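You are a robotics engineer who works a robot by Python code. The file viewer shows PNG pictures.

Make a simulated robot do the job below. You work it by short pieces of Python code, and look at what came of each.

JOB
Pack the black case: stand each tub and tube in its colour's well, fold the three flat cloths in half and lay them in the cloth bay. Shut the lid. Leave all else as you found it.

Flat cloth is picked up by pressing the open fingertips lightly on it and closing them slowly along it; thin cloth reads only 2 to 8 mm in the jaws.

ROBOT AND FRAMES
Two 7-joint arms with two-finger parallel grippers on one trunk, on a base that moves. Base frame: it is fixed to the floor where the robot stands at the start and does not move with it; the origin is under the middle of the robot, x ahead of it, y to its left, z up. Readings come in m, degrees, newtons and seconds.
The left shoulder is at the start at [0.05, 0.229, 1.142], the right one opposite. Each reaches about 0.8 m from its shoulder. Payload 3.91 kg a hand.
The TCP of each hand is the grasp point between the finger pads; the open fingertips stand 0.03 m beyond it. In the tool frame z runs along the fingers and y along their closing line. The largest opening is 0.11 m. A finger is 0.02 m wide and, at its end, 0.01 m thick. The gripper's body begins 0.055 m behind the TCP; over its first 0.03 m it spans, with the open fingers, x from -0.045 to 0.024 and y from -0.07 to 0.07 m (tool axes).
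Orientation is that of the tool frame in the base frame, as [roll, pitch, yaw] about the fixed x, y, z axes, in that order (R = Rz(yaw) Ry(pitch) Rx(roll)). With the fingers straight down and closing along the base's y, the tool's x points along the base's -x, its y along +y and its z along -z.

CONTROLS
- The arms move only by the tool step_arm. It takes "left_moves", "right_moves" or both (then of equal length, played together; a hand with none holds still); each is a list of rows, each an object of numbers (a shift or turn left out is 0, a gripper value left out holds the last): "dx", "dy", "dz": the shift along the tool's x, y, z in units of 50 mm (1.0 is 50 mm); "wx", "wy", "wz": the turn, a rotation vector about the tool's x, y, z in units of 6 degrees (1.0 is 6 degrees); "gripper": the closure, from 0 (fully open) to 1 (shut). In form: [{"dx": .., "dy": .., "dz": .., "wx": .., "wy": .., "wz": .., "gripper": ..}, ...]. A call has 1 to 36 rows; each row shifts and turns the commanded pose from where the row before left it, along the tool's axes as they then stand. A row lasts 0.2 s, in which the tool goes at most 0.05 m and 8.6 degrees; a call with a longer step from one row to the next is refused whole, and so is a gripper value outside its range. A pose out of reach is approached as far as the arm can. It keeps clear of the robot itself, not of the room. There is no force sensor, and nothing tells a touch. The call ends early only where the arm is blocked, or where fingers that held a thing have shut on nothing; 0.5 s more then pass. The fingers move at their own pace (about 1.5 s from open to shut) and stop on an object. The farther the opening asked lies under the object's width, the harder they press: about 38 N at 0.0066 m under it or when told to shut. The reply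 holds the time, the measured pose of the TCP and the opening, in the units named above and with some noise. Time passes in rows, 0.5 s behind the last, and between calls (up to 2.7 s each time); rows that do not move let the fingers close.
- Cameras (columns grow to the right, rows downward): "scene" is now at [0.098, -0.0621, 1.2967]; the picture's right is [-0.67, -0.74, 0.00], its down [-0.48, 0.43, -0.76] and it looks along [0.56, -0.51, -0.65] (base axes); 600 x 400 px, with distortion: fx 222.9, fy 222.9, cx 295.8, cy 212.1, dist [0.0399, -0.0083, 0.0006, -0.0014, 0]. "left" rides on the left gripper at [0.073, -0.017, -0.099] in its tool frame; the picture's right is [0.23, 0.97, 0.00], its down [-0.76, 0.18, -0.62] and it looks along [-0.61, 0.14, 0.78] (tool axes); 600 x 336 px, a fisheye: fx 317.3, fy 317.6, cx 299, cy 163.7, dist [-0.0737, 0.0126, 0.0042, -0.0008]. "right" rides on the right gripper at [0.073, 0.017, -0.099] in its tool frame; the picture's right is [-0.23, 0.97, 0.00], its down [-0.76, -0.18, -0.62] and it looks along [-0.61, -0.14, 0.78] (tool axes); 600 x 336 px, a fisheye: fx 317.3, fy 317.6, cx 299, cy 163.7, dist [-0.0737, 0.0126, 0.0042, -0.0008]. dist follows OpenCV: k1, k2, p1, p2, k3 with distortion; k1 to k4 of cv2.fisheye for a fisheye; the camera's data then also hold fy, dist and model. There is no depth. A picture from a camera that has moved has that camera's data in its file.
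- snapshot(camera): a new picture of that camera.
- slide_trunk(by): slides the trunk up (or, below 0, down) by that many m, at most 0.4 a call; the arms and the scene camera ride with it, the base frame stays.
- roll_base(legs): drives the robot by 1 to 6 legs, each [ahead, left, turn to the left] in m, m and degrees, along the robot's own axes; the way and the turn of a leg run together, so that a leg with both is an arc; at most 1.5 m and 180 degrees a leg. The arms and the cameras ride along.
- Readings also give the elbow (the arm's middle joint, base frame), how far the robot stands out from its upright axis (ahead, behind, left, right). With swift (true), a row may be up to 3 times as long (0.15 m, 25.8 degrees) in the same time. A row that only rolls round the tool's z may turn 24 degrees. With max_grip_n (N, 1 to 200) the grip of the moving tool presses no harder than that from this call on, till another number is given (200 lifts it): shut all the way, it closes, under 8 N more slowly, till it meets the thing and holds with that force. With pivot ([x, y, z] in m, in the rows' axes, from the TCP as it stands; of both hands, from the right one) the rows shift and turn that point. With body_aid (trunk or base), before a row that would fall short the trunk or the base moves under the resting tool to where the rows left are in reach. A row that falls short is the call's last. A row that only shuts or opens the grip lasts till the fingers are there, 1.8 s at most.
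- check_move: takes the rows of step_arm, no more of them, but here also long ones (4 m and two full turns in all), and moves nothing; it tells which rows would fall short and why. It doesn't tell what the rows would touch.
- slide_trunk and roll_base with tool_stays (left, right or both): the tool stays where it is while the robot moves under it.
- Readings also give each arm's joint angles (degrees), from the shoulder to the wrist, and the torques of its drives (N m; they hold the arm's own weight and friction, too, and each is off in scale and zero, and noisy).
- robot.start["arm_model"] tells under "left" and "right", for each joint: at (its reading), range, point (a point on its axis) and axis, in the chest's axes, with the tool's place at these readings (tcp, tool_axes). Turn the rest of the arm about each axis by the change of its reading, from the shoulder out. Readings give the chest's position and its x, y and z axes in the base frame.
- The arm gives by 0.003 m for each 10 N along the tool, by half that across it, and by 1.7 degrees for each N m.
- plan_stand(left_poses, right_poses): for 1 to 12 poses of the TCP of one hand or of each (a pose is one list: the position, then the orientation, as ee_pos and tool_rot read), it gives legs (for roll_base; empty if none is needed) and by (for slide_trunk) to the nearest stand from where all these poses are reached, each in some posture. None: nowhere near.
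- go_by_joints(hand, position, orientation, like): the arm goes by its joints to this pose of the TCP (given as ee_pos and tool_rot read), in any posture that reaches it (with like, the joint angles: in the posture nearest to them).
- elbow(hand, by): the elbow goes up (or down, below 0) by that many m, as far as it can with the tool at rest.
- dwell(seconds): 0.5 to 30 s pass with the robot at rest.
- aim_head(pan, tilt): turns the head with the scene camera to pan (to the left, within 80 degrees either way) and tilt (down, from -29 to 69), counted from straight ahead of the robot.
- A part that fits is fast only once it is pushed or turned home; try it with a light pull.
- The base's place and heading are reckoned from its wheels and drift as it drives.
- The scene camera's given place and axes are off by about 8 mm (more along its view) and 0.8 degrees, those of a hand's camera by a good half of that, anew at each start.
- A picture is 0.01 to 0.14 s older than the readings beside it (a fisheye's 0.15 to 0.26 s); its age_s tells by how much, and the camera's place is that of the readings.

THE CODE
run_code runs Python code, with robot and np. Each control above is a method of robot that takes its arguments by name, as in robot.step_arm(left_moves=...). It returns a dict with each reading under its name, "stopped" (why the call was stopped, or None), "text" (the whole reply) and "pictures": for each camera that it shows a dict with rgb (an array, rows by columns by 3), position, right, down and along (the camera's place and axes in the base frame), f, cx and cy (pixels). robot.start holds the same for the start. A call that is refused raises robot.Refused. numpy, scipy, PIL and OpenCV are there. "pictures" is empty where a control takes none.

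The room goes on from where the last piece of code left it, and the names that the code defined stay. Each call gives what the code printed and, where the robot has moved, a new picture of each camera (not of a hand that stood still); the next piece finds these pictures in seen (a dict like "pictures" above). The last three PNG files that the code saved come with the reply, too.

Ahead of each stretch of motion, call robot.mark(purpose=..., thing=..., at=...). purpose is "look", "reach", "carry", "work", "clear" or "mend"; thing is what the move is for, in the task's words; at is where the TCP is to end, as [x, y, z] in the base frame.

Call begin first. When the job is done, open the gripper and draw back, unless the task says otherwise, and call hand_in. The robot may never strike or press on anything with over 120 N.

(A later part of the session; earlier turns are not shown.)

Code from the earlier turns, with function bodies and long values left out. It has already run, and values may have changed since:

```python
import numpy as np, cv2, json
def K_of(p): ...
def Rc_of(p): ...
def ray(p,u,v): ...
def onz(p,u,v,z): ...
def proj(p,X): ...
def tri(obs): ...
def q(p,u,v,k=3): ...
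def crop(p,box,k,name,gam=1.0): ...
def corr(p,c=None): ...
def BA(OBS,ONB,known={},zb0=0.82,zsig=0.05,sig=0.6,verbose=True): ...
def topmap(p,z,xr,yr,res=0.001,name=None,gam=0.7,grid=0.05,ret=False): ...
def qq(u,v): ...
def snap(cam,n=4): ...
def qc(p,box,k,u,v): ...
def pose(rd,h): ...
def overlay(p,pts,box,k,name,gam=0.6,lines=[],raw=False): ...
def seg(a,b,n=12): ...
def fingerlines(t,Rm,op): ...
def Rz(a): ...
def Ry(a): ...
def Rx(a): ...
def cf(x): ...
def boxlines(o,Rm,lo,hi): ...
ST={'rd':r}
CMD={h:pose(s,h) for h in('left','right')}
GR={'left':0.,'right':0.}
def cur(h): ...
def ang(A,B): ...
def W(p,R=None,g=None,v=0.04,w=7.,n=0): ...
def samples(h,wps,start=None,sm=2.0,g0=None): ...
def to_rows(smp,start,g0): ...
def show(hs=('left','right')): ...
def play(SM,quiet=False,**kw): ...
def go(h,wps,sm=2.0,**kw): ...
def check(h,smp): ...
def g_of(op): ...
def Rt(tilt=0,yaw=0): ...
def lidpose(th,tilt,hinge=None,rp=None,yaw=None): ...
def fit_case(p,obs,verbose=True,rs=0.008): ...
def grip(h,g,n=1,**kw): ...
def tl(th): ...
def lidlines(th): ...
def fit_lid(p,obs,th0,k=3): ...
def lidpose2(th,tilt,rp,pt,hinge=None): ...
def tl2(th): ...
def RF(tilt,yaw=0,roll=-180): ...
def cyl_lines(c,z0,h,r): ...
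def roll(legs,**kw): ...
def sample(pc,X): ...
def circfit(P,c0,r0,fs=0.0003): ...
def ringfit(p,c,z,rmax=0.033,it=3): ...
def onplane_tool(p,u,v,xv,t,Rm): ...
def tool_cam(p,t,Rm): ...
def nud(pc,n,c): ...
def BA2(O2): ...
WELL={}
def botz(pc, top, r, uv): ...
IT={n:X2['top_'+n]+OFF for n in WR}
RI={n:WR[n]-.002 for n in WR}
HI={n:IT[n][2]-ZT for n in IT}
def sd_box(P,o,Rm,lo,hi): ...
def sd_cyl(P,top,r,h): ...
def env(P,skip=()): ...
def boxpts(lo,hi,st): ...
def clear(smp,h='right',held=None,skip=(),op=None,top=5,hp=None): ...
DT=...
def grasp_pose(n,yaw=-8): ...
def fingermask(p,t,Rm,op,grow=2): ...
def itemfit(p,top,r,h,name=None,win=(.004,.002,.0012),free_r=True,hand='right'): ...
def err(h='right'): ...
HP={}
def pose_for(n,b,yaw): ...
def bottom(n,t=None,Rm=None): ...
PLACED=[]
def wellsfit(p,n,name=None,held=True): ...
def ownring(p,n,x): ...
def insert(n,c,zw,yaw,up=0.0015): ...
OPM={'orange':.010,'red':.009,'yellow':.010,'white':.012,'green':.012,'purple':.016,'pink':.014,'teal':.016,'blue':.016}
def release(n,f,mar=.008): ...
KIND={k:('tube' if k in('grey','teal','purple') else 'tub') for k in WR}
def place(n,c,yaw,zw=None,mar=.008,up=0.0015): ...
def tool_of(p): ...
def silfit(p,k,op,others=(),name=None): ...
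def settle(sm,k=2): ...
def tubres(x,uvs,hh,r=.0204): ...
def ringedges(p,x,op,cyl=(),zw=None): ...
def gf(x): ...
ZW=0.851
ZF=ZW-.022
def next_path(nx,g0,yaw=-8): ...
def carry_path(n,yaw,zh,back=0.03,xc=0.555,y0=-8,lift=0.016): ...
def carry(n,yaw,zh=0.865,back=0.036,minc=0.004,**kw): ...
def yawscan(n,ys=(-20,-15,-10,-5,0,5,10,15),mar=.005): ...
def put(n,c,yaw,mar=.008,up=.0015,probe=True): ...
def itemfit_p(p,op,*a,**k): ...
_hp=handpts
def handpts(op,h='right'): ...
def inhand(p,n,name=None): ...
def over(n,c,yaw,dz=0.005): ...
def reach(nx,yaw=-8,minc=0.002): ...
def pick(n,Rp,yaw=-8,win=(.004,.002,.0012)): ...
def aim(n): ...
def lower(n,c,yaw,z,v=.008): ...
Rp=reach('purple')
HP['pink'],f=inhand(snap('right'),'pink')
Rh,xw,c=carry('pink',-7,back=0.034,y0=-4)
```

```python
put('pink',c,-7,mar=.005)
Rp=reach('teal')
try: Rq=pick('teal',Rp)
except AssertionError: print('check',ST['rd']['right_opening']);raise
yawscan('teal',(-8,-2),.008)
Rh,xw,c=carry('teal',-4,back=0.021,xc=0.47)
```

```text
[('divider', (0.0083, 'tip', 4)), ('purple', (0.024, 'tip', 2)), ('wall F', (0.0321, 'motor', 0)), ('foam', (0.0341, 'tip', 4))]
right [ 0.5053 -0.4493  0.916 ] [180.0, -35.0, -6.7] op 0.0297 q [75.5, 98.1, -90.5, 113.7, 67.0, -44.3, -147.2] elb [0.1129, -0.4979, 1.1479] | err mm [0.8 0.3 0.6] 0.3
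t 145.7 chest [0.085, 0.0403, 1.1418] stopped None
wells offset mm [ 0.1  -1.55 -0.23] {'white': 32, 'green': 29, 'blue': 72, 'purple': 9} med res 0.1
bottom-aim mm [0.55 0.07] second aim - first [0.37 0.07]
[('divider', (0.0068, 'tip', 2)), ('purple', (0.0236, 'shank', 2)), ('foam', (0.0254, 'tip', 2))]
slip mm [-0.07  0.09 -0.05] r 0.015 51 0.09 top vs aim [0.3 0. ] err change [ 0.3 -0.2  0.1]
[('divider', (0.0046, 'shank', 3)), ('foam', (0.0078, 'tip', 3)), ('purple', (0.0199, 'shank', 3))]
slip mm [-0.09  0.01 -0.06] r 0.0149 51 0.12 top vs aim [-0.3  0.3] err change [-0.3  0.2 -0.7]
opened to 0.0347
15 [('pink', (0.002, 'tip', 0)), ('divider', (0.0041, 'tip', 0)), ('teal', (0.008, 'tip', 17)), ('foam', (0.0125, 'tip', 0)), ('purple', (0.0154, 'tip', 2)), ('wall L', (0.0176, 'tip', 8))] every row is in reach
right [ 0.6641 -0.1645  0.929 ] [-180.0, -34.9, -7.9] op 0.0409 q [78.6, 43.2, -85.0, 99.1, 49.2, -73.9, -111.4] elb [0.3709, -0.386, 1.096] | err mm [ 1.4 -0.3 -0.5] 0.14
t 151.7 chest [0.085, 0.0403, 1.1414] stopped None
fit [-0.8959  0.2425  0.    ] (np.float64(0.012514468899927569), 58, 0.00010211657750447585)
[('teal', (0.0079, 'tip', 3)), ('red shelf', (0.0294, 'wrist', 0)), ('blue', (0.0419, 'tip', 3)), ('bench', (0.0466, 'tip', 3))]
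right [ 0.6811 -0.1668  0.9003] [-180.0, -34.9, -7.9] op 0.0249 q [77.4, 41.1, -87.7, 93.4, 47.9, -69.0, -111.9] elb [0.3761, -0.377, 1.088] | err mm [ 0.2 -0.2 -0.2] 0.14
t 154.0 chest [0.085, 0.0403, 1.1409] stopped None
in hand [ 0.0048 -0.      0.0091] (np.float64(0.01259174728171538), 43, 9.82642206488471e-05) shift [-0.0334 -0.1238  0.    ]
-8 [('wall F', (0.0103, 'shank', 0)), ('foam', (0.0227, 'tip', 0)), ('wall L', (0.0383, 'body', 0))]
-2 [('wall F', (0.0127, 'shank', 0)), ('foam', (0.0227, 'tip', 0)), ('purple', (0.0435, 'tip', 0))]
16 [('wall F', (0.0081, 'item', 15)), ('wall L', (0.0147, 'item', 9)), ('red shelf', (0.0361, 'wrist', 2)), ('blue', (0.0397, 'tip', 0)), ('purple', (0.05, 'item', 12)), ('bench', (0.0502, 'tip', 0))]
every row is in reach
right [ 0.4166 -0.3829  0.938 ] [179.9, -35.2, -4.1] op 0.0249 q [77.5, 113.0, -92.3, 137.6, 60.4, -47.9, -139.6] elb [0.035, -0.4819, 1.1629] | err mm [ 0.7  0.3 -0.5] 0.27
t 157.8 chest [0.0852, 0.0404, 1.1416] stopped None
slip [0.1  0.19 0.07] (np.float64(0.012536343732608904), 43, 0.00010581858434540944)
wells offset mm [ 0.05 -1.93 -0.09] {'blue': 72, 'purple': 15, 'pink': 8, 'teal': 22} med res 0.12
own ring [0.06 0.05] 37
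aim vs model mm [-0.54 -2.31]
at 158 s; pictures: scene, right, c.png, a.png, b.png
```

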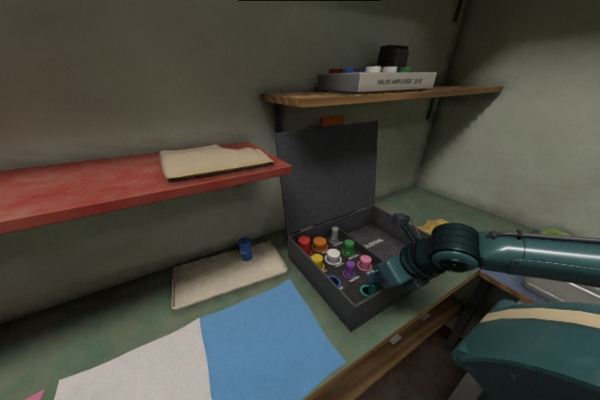

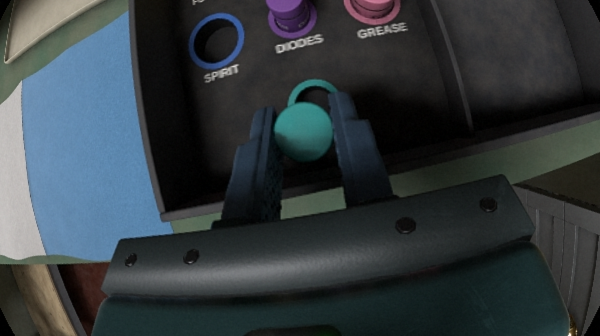

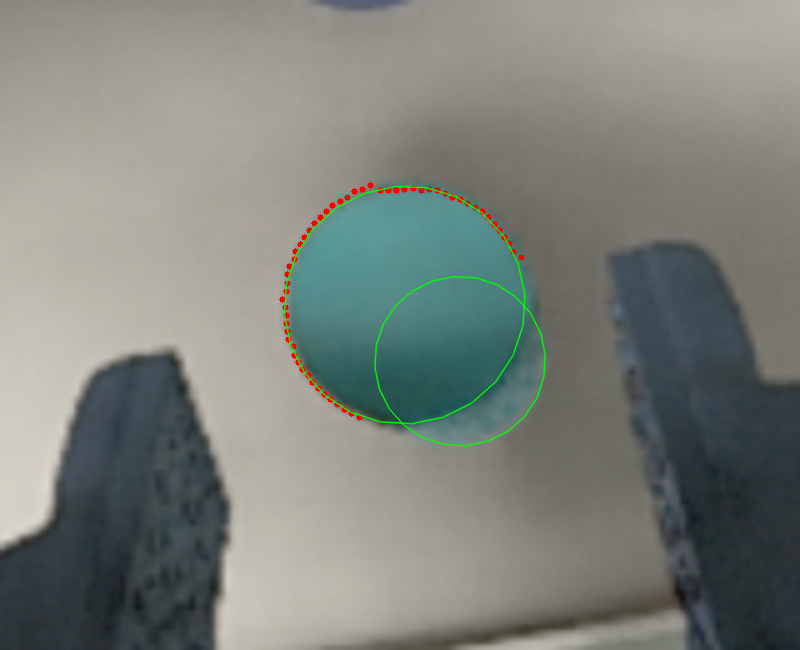

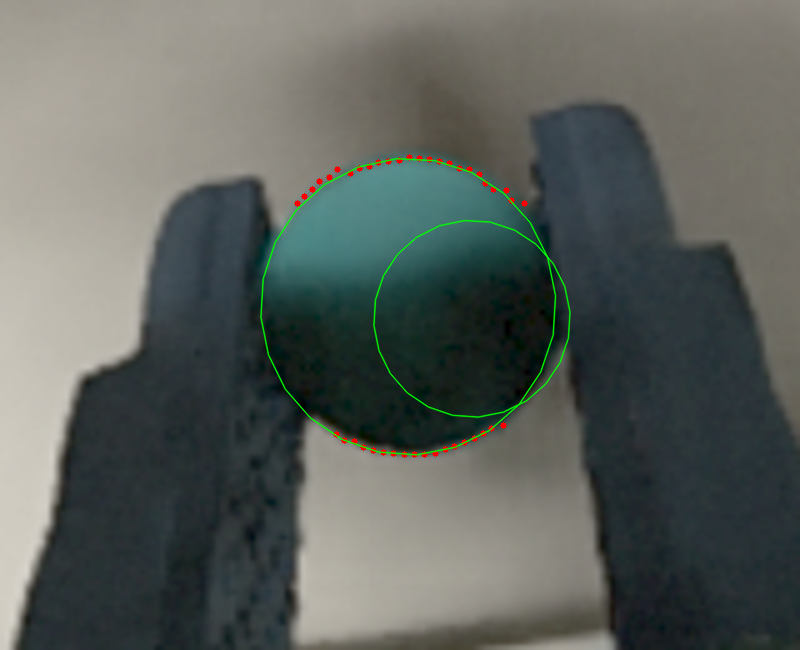

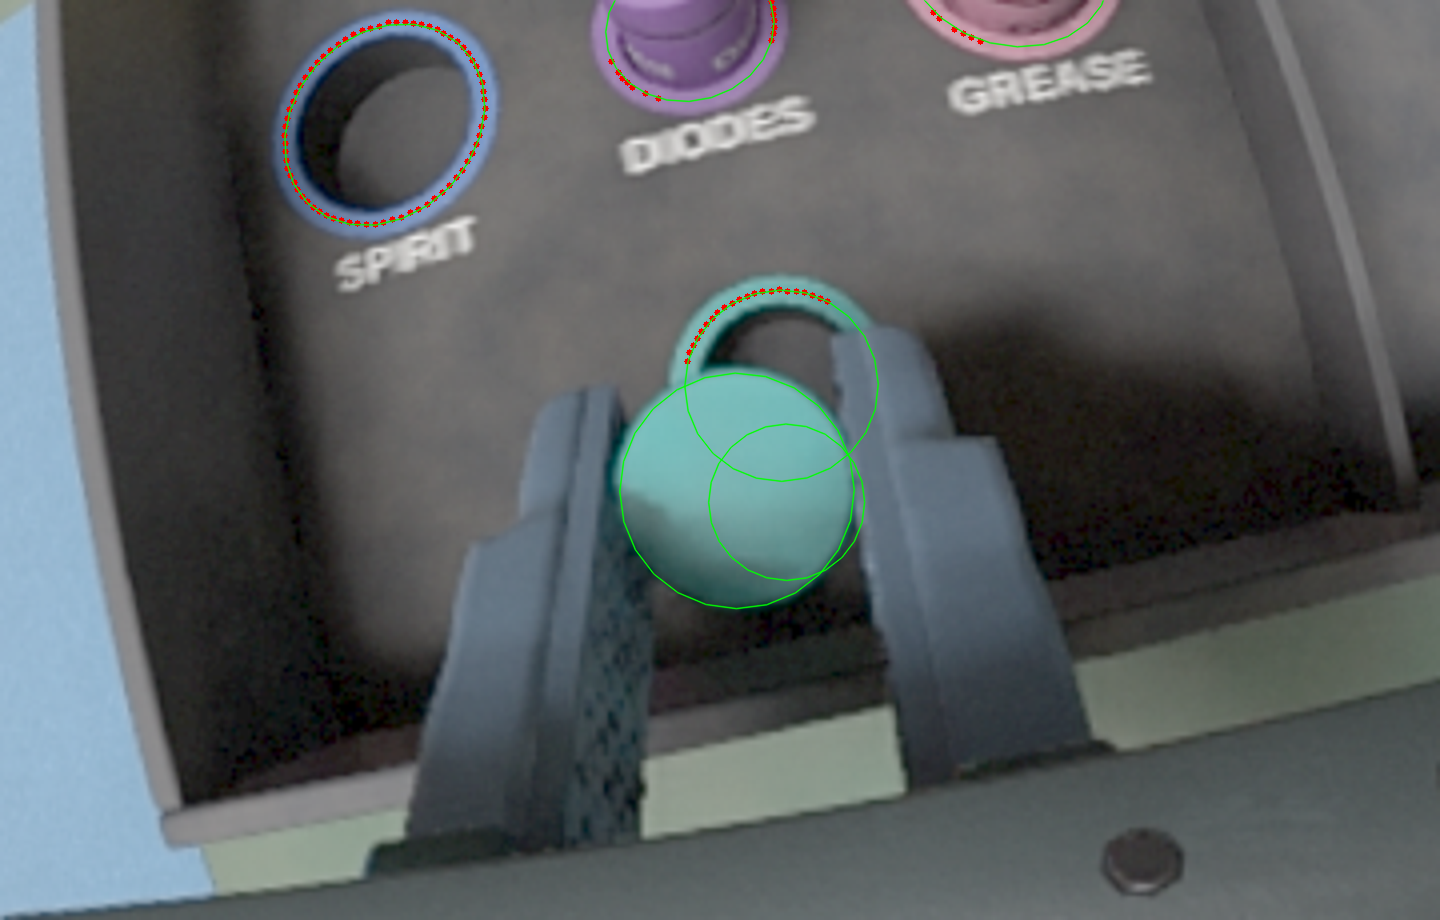

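```python
put('teal',c,-4,mar=.008)
Rp=reach('blue');Rq=pick('blue',Rp);yawscan('blue',(0,5,10),.0045)
Rh,xw,c=carry('blue',7,back=0.036,xc=0.51)
```

```text
[('wall F', (0.012, 'item', 0)), ('purple', (0.0464, 'item', 3)), ('foam', (0.0486, 'tip', 3)), ('pink', (0.0601, 'tip', 3))]
right [ 0.4363 -0.3876  0.9299] [179.9, -35.2, -4.1] op 0.0249 q [76.8, 108.7, -92.5, 133.8, 59.3, -47.4, -138.5] elb [0.0569, -0.489, 1.159] | err mm [ 0.8 -0.5 -0. ] 0.27
t 159.1 chest [0.0851, 0.0404, 1.1416] stopped None
wells offset mm [ 0.15 -1.68 -0.27] {'blue': 72, 'purple': 8, 'pink': 26} med res 0.1
bottom-aim mm [ 0.1  -0.81] second aim - first [0.1  0.24]
[('wall F', (0.0208, 'shank', 2)), ('foam', (0.0402, 'tip', 2)), ('purple', (0.0458, 'tip', 2))]
slip mm [-0.07  0.08 -0.05] r 0.0127 42 0.01 top vs aim [0.3 0.5] err change [0.2 0.4 0. ]
[('wall F', (0.0109, 'shank', 3)), ('foam', (0.0227, 'tip', 3)), ('purple', (0.0438, 'tip', 2))]
slip mm [-0.06  0.08 -0.04] r 0.0127 42 0.1 top vs aim [-0.4 -0.1] err change [-0.4 -0.1 -0.1]
opened to 0.0328
16 [('teal', (0.0036, 'tip', 1)), ('blue', (0.008, 'tip', 18)), ('wall F', (0.0117, 'shank', 0)), ('wall L', (0.0172, 'tip', 7)), ('red shelf', (0.0241, 'wrist', 13)), ('foam', (0.0277, 'tip', 0))] right hand would fall short: row 5 (row 5: joint 4 at its end (1 is at the shoulder); short by 0.031 m and 1.0 degrees; another posture of the arm reaches the last pose; with body_aid the robot looks for a place from which the rows are in reach)
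Traceback (most recent call last):
  File "code70", line 2, in <module>
    Rp=reach('blue');Rq=pick('blue',Rp);yawscan('blue',(0,5,10),.0045)
  File "code63", line 4, in reach
    assert ck.startswith('every') and min(v[0] for k,v in cl if k not in(PLACED[-1],nx) and v[2]>0)>minc
           ^^^^^^^^^^^^^^^^^^^^^^^^^^^^^^^^^^^^^^^^^^^^^^^^^^^^^^^^^^^^^^^^^^^^^^^^^^^^^^^^^^^^^^^^^^^^^
AssertionError
at 162 s; pictures: scene, right, b.png, a.png
```

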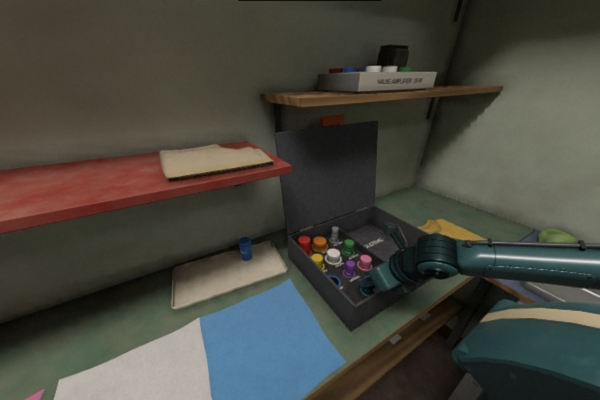

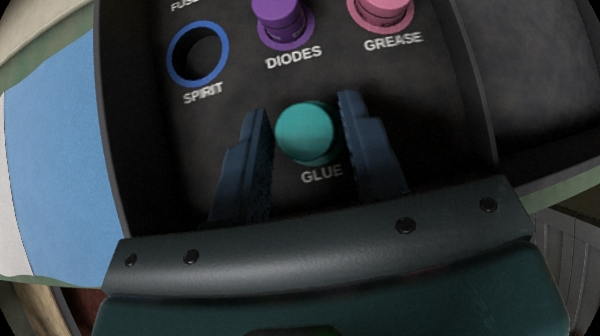

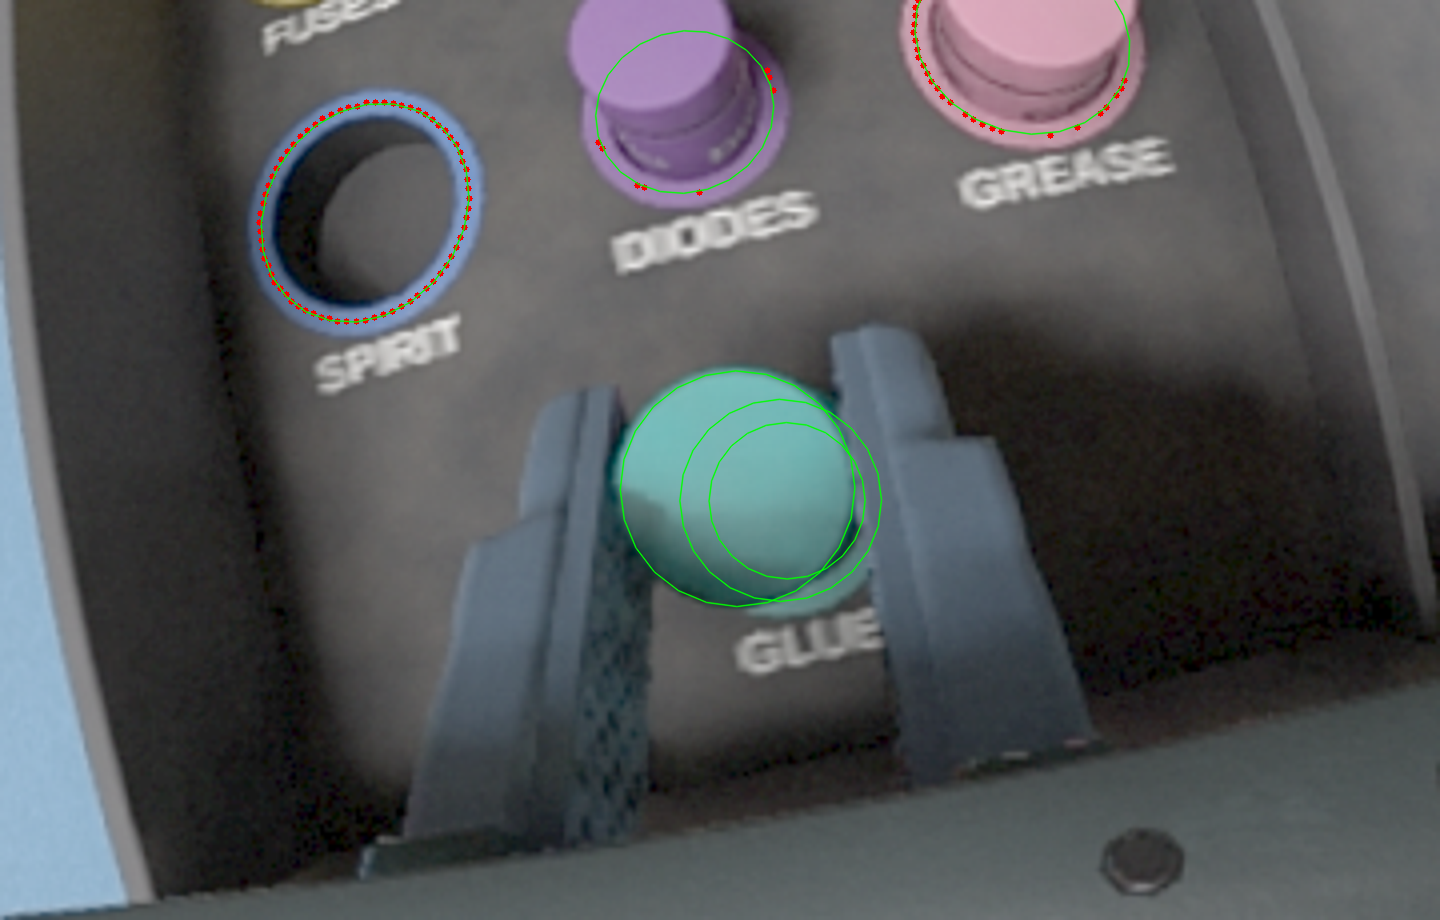

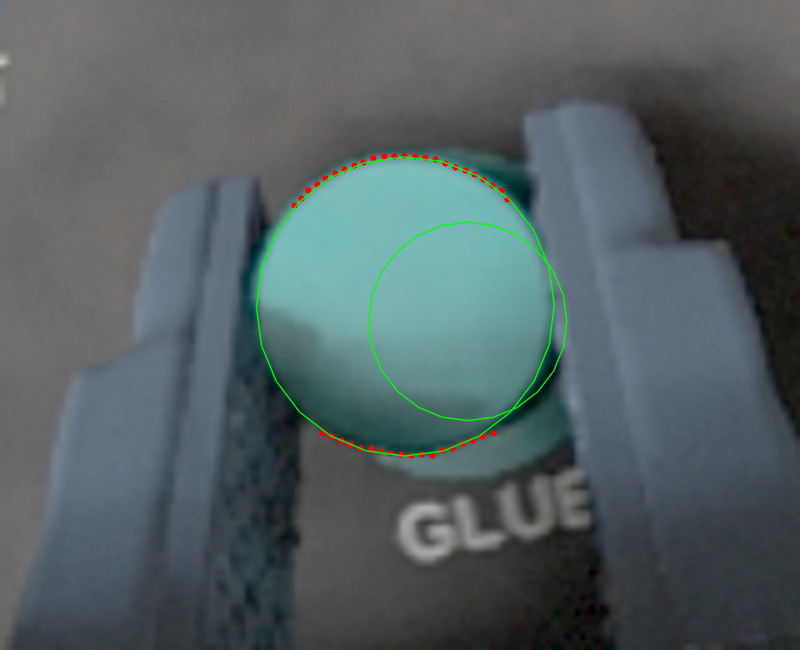

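```python
import inspect
print(IT['blue'],RI['blue'],WELL['blue'],PLACED)
print(cur('right'),CMD['right'],GR)
```

```text
[ 0.7609 -0.1788  0.8977] 0.017 [ 0.5181 -0.3265] ['grey', 'orange', 'red', 'yellow', 'white', 'green', 'purple', 'pink', 'teal']
(array([ 0.4358, -0.3869,  0.9038]), array([[ 0.8151, -0.0725,  0.5748],
       [-0.0584, -0.9974, -0.043 ],
       [ 0.5764,  0.0014, -0.8171]])) (array([ 0.4352, -0.3866,  0.904 ]), array([[ 0.8172, -0.0698,  0.5722],
       [-0.0571, -0.9976, -0.04  ],
       [ 0.5736, -0.    , -0.8192]])) {'left': 0.0, 'right': 0.7009090909090909}
at 162 s; pictures: none, as the robot has not moved
```

```python
nx='blue';p,Rm=CMD['right'];pg,Rg=grasp_pose(nx,-8);g=g_of(2*RI[nx]+OPM[nx]);fw=Rz(-8)[:,0]
pre=pg-0.033*fw+[0,0,.012];print(pg,pre,OPM[nx])
e=pre-(pre[0]-.645)*fw
wps=[W(p+[-.010,0,.034],Rm,v=.02),W([.437,-.378,.958],Rm,v=.03),W([.48,-.33,.962],Rg,v=.04),W([.56,-.245,.958],Rg,g=g),W([e[0],e[1],max(.933,pre[2]+.012)],Rg),W(pre-.028*fw+[0,0,.004],Rg,v=.035),W(pre,Rg,v=.02)]
sm=samples('right',wps);full=sm+samples('right',[W(pg,Rg,v=.01)],start=sm[-1][:2],g0=sm[-1][2])
print(len(sm),clear(full,top=8));print(check('right',full))
for s in sm: print(np.round(s[0],3),round(s[2],2))
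```

```text
[ 0.753  -0.1777  0.9072] [ 0.7203 -0.1731  0.9192] 0.016
15 [('teal', (0.0039, 'tip', 0)), ('blue', (0.008, 'tip', 17)), ('wall F', (0.0124, 'shank', 0)), ('wall L', (0.0161, 'tip', 7)), ('red shelf', (0.024, 'wrist', 12)), ('foam', (0.0278, 'tip', 0)), ('purple', (0.0461, 'tip', 0)), ('pink', (0.0522, 'tip', 0))]
every row is in reach
[ 0.434 -0.387  0.909] 0.7
[ 0.43  -0.386  0.923] 0.7
[ 0.432 -0.382  0.943] 0.7
[ 0.449 -0.364  0.957] 0.7
[ 0.474 -0.337  0.961] 0.69
[ 0.501 -0.308  0.961] 0.66
[ 0.529 -0.278  0.96 ] 0.61
[ 0.556 -0.25   0.957] 0.56
[ 0.584 -0.222  0.951] 0.55
[ 0.612 -0.195  0.943] 0.55
[ 0.641 -0.174  0.935] 0.55
[ 0.672 -0.167  0.928] 0.55
[ 0.699 -0.17   0.922] 0.55
[ 0.715 -0.172  0.92 ] 0.55
[ 0.72  -0.173  0.919] 0.55
at 162 s; pictures: scene
```

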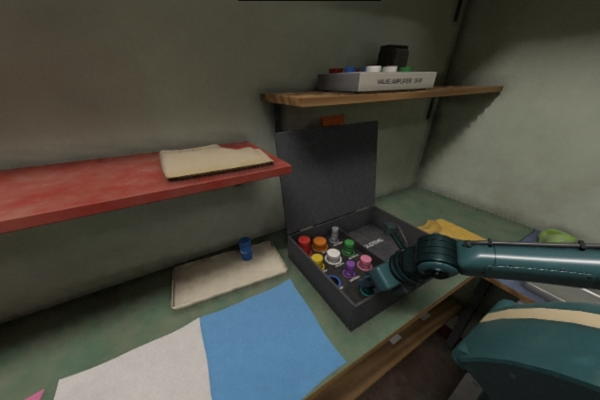

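```python
robot.mark(purpose="reach",thing=f"the blue {KIND['blue']}",at=pg.tolist())
play({'right':settle(sm,2)});Rp=snap('right')
f=itemfit(Rp,IT[nx],RI[nx],HI[nx],'c.png',win=(.004,.002,.0012));print('fit',(f[0]-IT[nx])*1000,f[1:])
```

```text
right [ 0.721  -0.173   0.9187] [-179.9, -35.1, -8.3] op 0.051 q [80.9, 37.1, -88.4, 83.0, 52.7, -66.3, -117.8] elb [0.392, -0.3589, 1.101] | err mm [ 0.7  0.1 -0.5] 0.27
t 165.2 chest [0.085, 0.0402, 1.1415] stopped None
fit [ 0.4375 -0.3157  0.    ] (np.float64(0.017389912969414806), 58, 3.333557091860298e-05)
at 165 s; pictures: scene, right, c.png
```

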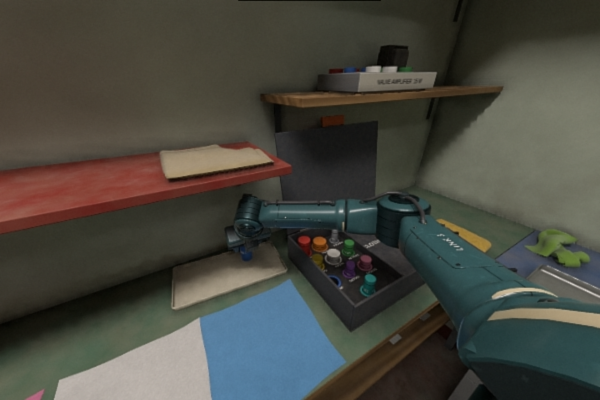

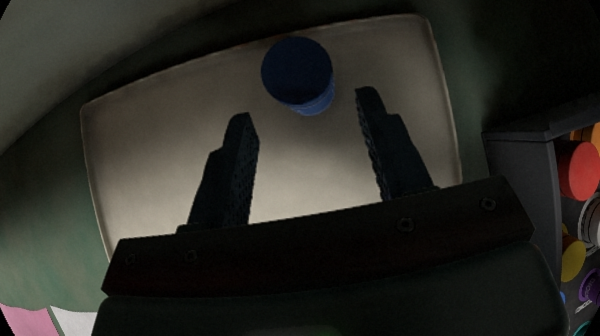

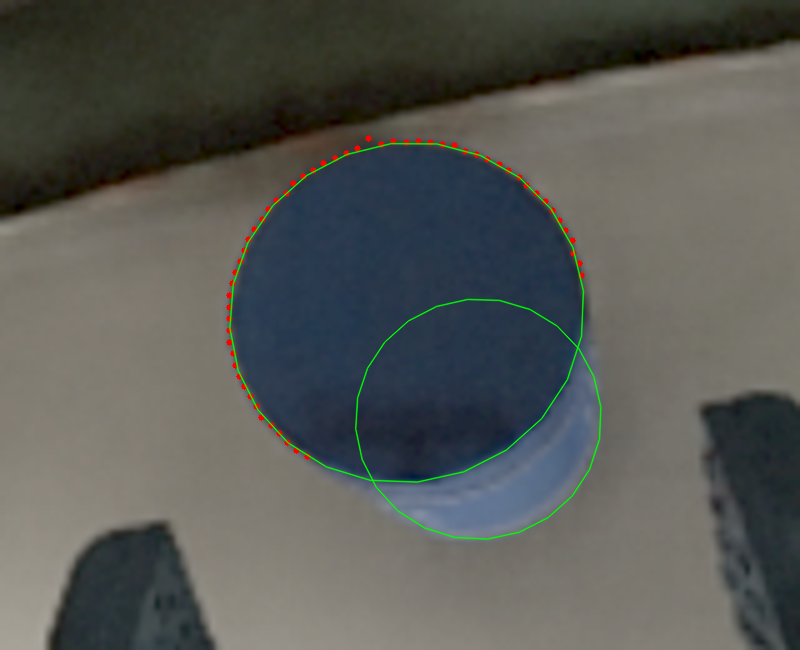

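```python
Rq=pick('blue',Rp)
yawscan('blue',(-5,0,5,10,15),.0045)
```

```text
fit [ 0.4375 -0.3157  0.    ] (np.float64(0.017389912969414806), 58, 3.333557091860298e-05)
[('blue', (0.0078, 'tip', 3)), ('red shelf', (0.0287, 'wrist', 0)), ('bench', (0.0538, 'tip', 3)), ('lid', (0.0599, 'body', 3))]
right [ 0.753  -0.1786  0.9075] [-179.9, -35.1, -8.3] op 0.0339 q [80.1, 32.7, -87.9, 72.3, 54.2, -62.3, -123.4] elb [0.4031, -0.3391, 1.095] | err mm [ 0.3 -0.4 -0.2] 0.27
t 167.6 chest [0.085, 0.0402, 1.1415] stopped None
in hand [0.001  0.     0.0123] (np.float64(0.01735550733633702), 55, 1.000105942445921e-05) shift [-0.3504 -0.6     0.    ]
Traceback (most recent call last):
  File "code75", line 1, in <module>
    Rq=pick('blue',Rp)
  File "code63", line 15, in pick
    op=ST['rd']['right_opening'];assert abs(op-2*RI[n])<0.003 and abs(HP[n][1])<0.001 and abs(f[1]-op/2)<.0004
                                        ^^^^^^^^^^^^^^^^^^^^^^^^^^^^^^^^^^^^^^^^^^^^^^^^^^^^^^^^^^^^^^^^^^^^^^
AssertionError
at 168 s; pictures: scene, right, c.png, a.png
```

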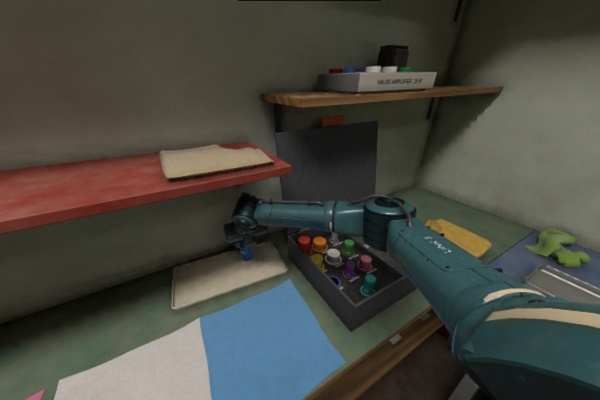

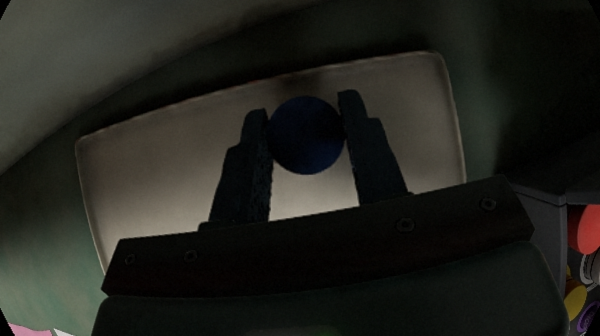

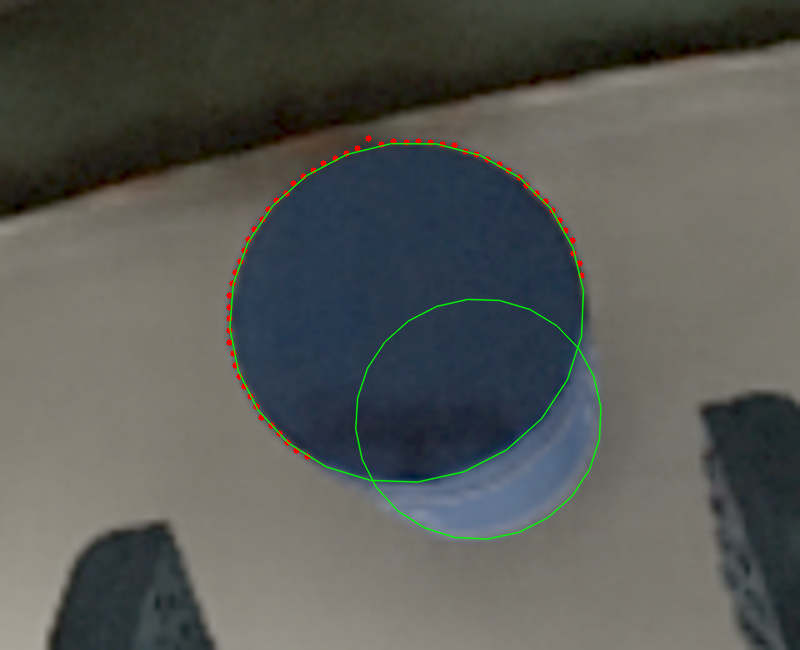

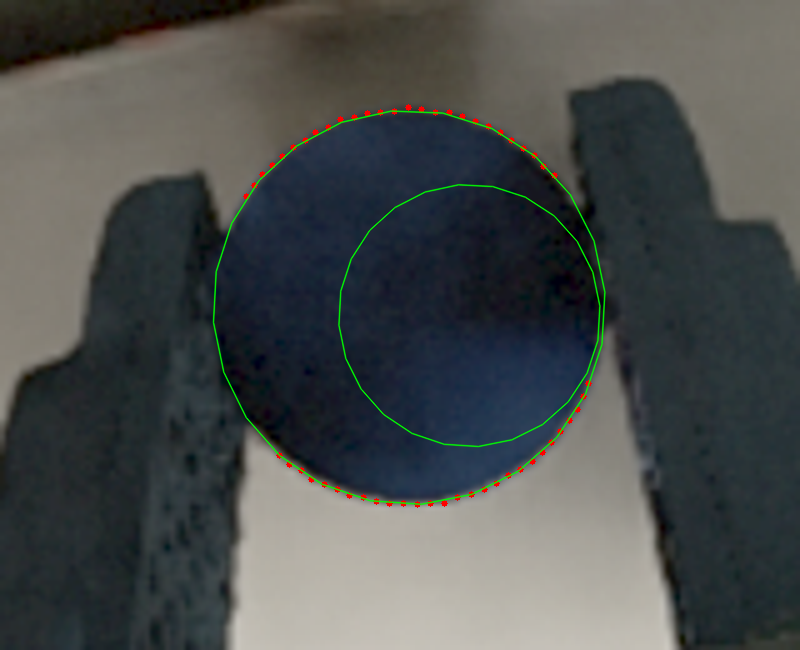

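```python
print(HP['blue'],HI['blue'],DT['blue'],RI['blue'],ZF,ZW)
yawscan('blue',(-5,0,5,7,10,15),.0045)
sm=carry_path('blue',7,0.865,0.036,xc=0.51)
print(clear(sm,held='blue',skip=('blue',),op=2*RI['blue'],hp=HP['blue'],top=6))
for s in sm: print(np.round(bottom('blue',s[0],s[1]),3))
```

```text
[0.001  0.     0.0123] 0.07091951461275714 0.002 0.017 0.829 0.851
-5 [('wall L', (-0.0009, 'shank', 0)), ('purple', (0.0223, 'tip', 0)), ('foam', (0.0296, 'tip', 0))]
0 [('wall L', (0.0002, 'shank', 0)), ('purple', (0.0223, 'tip', 0)), ('foam', (0.0296, 'tip', 0))]
5 [('wall L', (0.0007, 'shank', 0)), ('purple', (0.022, 'tip', 0)), ('foam', (0.0296, 'tip', 0))]
7 [('wall L', (0.0009, 'shank', 0)), ('purple', (0.0218, 'tip', 0)), ('foam', (0.0296, 'tip', 0))]
10 [('wall L', (0.0013, 'shank', 0)), ('purple', (0.0213, 'shank', 0)), ('foam', (0.0296, 'tip', 0))]
15 [('wall L', (0.0007, 'tip', 0)), ('purple', (0.0206, 'shank', 0)), ('foam', (0.0296, 'tip', 0))]
[('wall L', (0.0132, 'tip', 15)), ('red shelf', (0.0199, 'wrist', 3)), ('purple', (0.035, 'item', 13)), ('teal', (0.0384, 'item', 15)), ('wall F', (0.0538, 'motor', 15)), ('bench', (0.0574, 'tip', 0))]
[ 0.761 -0.179  0.831]
[ 0.755 -0.179  0.838]
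[ 0.736 -0.176  0.844]
[ 0.707 -0.172  0.846]
[ 0.675 -0.167  0.851]
[ 0.642 -0.167  0.859]
[ 0.608 -0.175  0.87 ]
[ 0.575 -0.191  0.882]
[ 0.543 -0.208  0.895]
[ 0.52  -0.232  0.912]
[ 0.51  -0.264  0.924]
[ 0.505 -0.301  0.926]
[ 0.5   -0.324  0.916]
[ 0.492 -0.331  0.892]
[ 0.485 -0.331  0.872]
[ 0.482 -0.331  0.865]
at 168 s; pictures: none, as the robot has not moved
```

```python
Rh,xw,c=carry('blue',10,back=0.036,xc=0.51)
```

```text
16 [('wall L', (0.0141, 'item', 10)), ('red shelf', (0.0198, 'wrist', 3)), ('purple', (0.0332, 'item', 13)), ('teal', (0.037, 'item', 15)), ('wall F', (0.0538, 'motor', 15)), ('bench', (0.0574, 'tip', 0))]
every row is in reach
right [ 0.4754 -0.3344  0.9448] [179.8, -35.2, 9.9] op 0.0339 q [77.7, 98.8, -87.9, 131.5, 67.0, -49.7, -149.0] elb [0.1089, -0.4979, 1.1479] | err mm [ 0.5 -0.3 -0.6] 0.34
t 171.3 chest [0.0851, 0.0402, 1.1414] stopped None
slip [-0.03 -0.31 -0.02] (np.float64(0.017315115933756717), 56, 9.389094878971965e-05)
wells offset mm [ 0.11 -1.07 -1.32] {'yellow': 31, 'white': 26, 'blue': 40, 'purple': 23, 'pink': 38, 'teal': 3} med res 0.1
own ring [0.19 0.03] 66
aim vs model mm [-0.36 -1.49]
at 171 s; pictures: scene, right, b.png
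```

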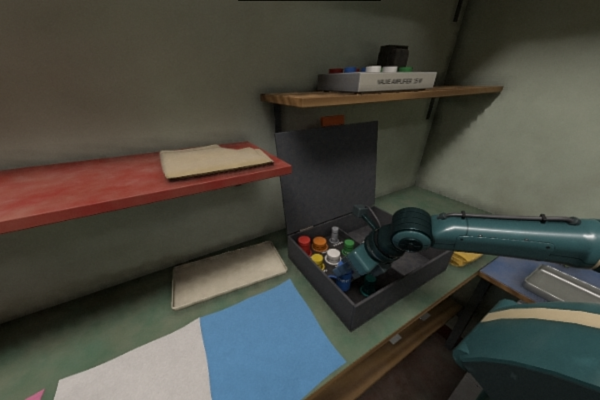

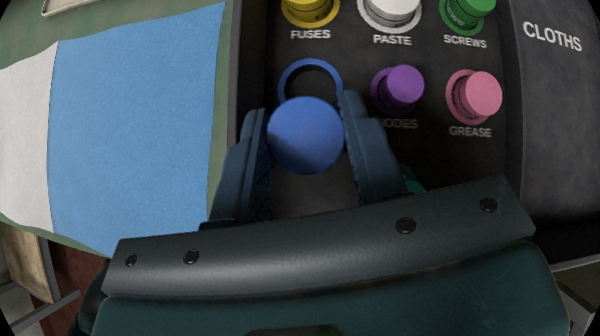

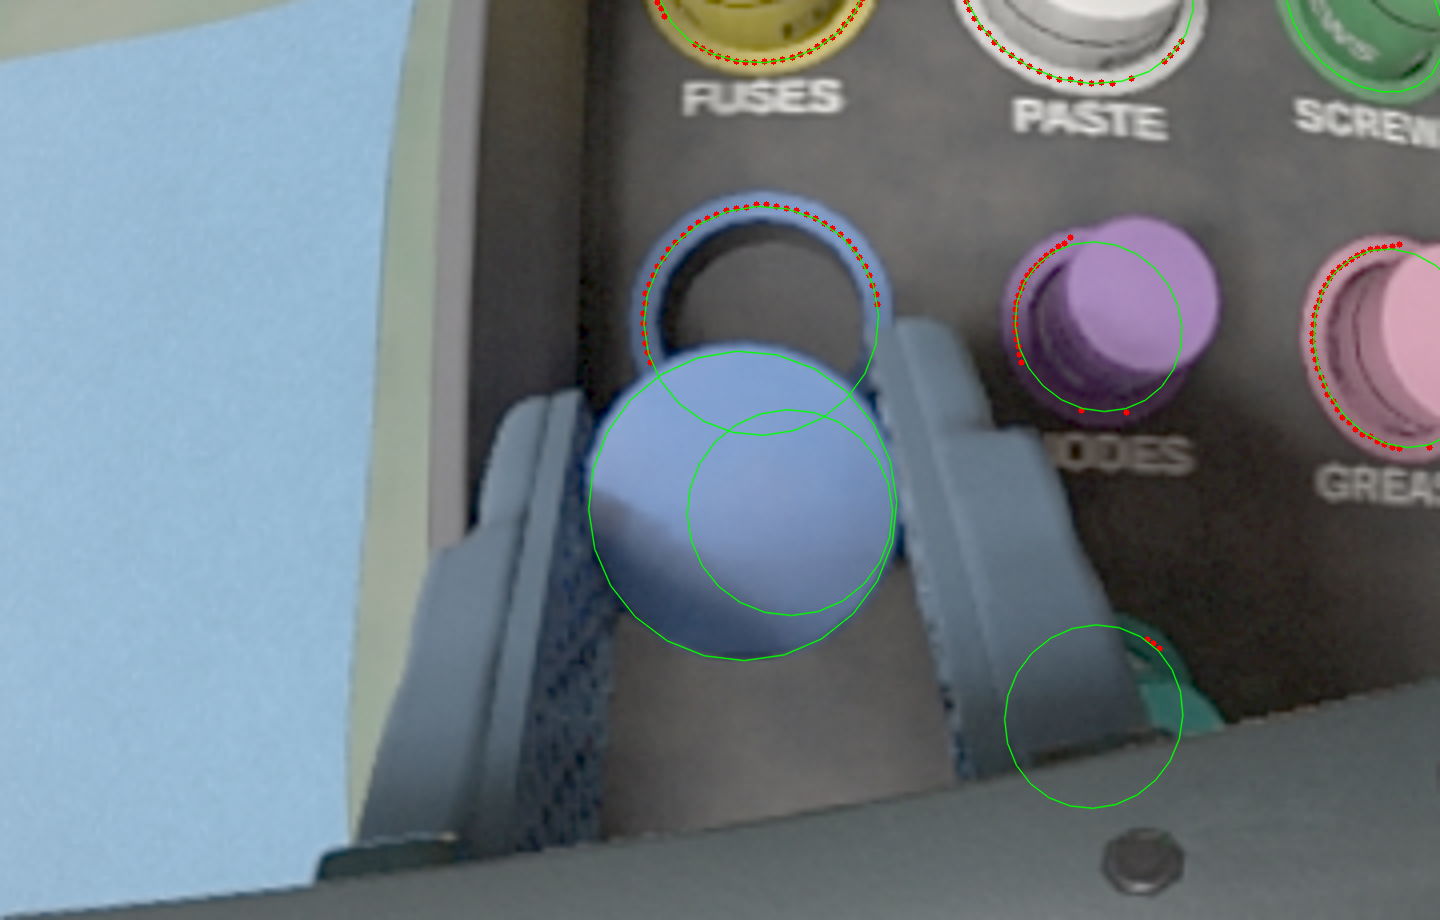

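```python
put('blue',c,10,mar=.0045,up=.0025)
```

```text
[('wall L', (0.007, 'tip', 4)), ('purple', (0.0304, 'tip', 4)), ('yellow', (0.0377, 'item', 4)), ('teal', (0.04, 'item', 0))]
right [ 0.5106 -0.3294  0.9371] [179.9, -35.2, 9.8] op 0.0339 q [76.9, 91.6, -87.3, 125.6, 65.8, -50.2, -147.4] elb [0.1471, -0.4989, 1.1401] | err mm [ 1.1 -0.2  0.1] 0.34
t 172.7 chest [0.085, 0.0402, 1.1414] stopped None
wells offset mm [ 0.17 -0.7  -0.63] {'yellow': 31, 'white': 24, 'purple': 10, 'pink': 38} med res 0.11
bottom-aim mm [0.65 0.07] second aim - first [-0.07  0.39]
[('wall L', (0.0051, 'tip', 2)), ('purple', (0.0262, 'tip', 2)), ('yellow', (0.0379, 'item', 0))]
slip mm [-0.12 -0.04 -0.08] r 0.0174 55 0.1 top vs aim [0.  0.8] err change [ 0.   0.5 -0.5]
[('wall L', (0.0052, 'tip', 0)), ('purple', (0.0224, 'tip', 2)), ('foam', (0.031, 'tip', 2))]
slip mm [-0.12 -0.14 -0.09] r 0.0174 54 0.1 top vs aim [0.1 0.1] err change [ 0.  -0.2 -0.1]
opened to 0.0378
at 175 s; pictures: scene, right, b.png, a.png
```

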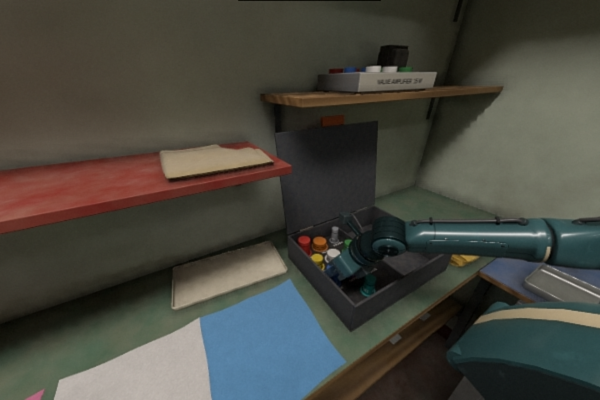

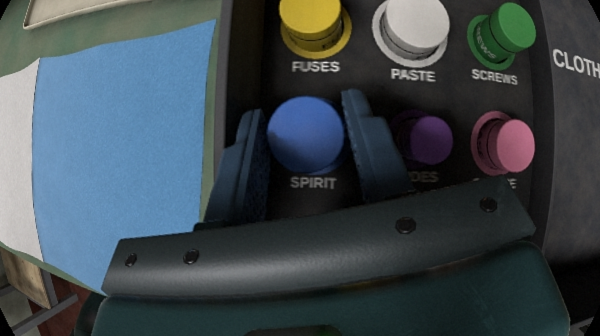

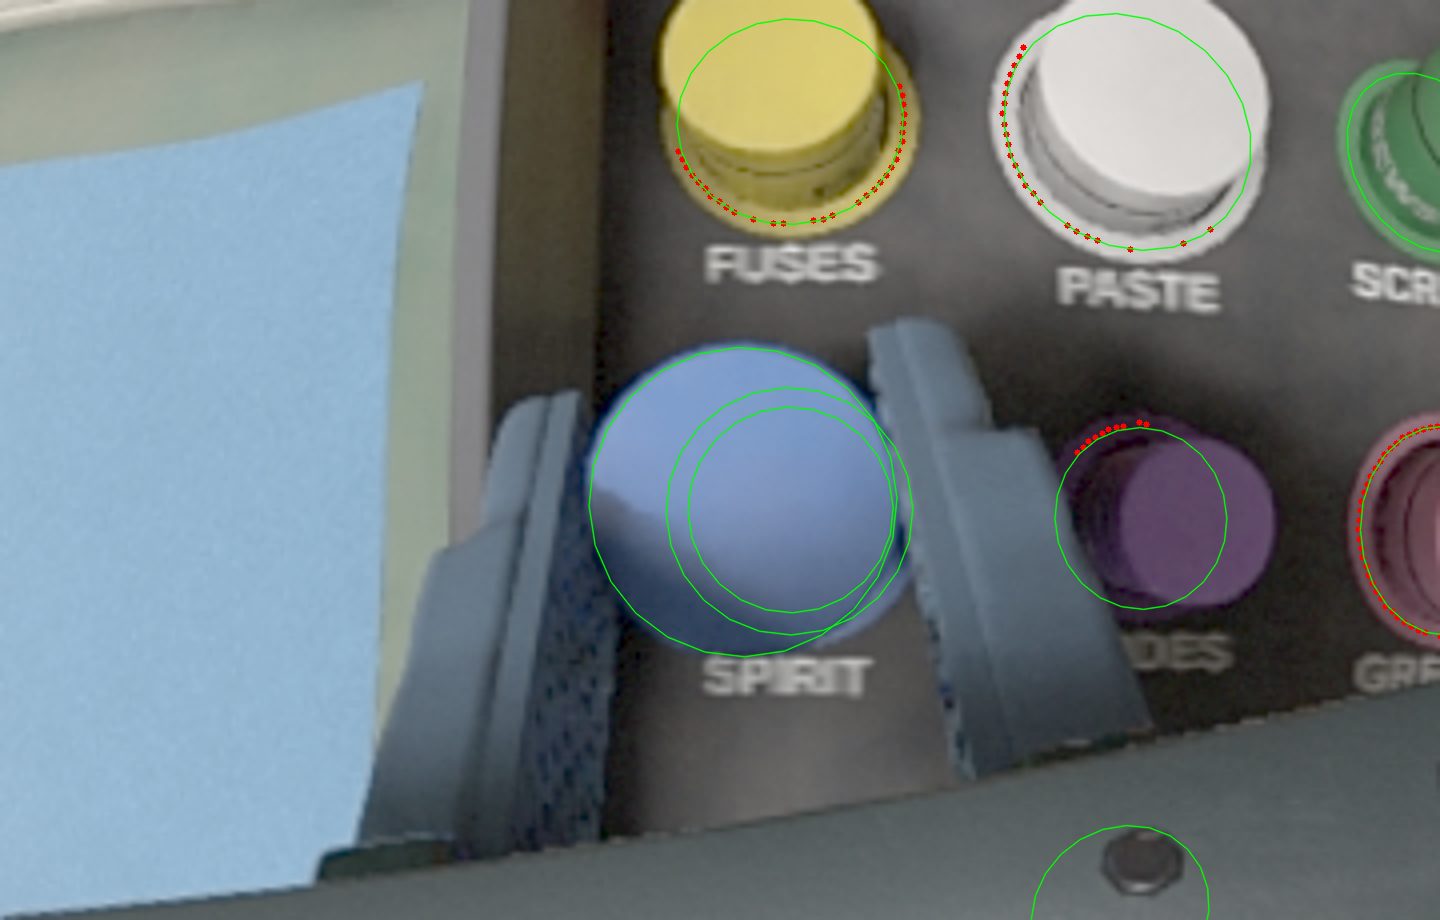

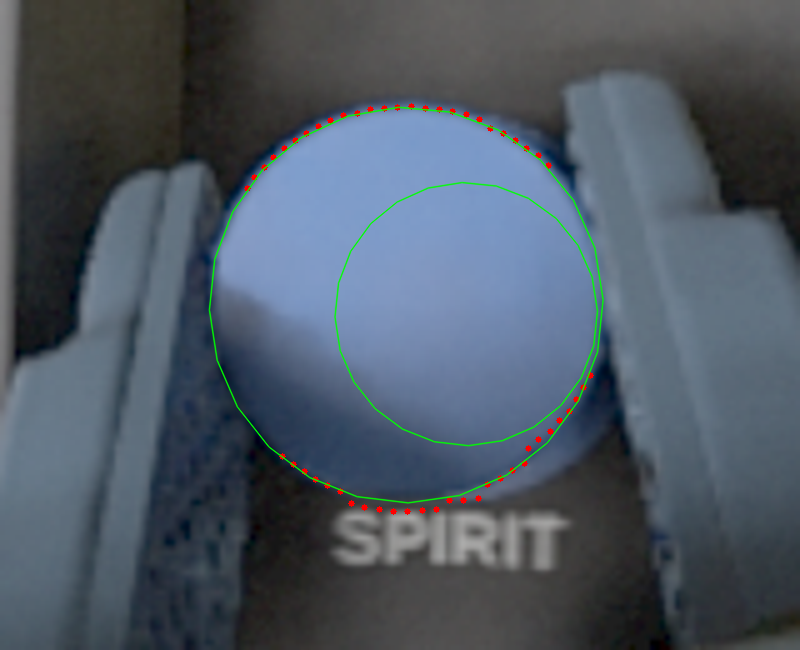

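```python
am=robot.start['arm_model']
for h in am:
    print(h)
    v=am[h]
    if isinstance(v,dict):
        for k,x in v.items(): print('  ',k,x)
    else: print(v)
print({k:v for k,v in ST['rd'].items() if k not in('pictures','text')})
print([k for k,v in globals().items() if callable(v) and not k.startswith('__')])
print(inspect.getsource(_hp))
Rr=snap('right',6);crop(Rr,(0,0,240,336),4,'a.png',0.9)
S=snap('scene',6);crop(S,(20,260,380,400),4,'b.png',0.8)
```

```text
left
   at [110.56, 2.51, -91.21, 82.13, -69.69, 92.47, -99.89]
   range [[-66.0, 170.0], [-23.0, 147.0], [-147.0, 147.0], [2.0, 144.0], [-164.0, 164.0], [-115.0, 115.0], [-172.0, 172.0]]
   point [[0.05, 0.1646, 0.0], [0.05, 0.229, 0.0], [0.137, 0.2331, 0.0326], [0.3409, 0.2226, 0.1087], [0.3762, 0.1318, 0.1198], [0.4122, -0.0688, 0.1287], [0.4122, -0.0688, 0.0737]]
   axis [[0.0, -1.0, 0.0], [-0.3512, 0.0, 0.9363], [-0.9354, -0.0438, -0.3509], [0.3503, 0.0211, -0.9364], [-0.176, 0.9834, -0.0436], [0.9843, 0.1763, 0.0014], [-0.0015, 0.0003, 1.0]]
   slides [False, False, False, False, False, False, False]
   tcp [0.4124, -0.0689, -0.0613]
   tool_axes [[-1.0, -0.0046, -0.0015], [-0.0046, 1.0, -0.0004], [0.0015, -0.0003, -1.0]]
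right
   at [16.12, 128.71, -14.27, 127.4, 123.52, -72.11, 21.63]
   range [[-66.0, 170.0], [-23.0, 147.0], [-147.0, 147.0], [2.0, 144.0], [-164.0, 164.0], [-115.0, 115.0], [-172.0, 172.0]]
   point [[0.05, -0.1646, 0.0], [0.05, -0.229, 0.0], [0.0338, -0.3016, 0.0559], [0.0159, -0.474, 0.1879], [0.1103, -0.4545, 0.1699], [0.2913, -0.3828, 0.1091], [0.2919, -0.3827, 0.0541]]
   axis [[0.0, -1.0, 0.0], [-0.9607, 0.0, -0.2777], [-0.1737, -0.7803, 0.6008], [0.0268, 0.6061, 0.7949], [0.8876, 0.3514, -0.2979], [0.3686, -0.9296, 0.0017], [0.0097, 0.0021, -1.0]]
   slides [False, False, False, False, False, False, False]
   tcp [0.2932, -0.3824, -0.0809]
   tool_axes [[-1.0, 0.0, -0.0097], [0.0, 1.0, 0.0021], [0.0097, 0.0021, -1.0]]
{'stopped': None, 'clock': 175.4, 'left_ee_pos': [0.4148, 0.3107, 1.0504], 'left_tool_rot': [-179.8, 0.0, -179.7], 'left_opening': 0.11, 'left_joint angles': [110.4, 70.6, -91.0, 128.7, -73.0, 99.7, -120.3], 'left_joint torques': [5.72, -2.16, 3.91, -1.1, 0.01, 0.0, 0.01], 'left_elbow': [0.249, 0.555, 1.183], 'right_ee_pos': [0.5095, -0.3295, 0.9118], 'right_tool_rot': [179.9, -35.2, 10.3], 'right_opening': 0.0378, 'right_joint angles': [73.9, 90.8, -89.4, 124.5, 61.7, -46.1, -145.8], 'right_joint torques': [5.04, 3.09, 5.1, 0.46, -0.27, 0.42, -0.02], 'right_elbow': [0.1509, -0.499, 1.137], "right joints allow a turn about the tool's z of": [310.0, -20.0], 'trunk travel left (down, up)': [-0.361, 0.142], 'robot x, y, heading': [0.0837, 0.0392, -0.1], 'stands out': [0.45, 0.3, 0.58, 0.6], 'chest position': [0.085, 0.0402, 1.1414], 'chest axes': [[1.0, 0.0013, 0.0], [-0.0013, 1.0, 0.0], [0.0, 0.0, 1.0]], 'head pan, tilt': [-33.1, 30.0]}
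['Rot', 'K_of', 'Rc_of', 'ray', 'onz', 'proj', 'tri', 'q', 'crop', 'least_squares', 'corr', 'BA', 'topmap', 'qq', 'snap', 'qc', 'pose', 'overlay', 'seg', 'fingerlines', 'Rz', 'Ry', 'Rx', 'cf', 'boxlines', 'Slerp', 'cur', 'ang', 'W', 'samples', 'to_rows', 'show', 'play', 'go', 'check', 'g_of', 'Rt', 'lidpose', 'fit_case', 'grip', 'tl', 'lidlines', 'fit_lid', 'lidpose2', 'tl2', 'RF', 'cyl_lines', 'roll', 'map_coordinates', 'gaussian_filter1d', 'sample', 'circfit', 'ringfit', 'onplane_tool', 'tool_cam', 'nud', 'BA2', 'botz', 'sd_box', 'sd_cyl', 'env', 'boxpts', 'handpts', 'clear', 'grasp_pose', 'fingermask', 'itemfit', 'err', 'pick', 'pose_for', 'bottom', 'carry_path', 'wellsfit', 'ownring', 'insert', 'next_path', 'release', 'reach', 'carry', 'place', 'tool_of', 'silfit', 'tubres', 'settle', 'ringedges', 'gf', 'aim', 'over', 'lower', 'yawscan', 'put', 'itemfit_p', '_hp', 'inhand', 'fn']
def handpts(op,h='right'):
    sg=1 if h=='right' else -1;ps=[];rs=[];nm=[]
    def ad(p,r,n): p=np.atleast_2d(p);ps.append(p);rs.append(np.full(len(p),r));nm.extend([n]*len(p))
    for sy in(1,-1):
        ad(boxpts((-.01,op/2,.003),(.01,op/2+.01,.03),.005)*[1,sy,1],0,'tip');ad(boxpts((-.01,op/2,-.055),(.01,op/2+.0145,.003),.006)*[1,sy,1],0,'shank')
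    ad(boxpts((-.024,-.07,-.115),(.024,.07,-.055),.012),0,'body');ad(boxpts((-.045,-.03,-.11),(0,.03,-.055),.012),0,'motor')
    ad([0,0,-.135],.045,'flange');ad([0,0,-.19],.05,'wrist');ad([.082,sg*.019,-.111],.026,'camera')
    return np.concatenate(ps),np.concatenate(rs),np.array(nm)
at 175 s; pictures: a.png, b.png
```

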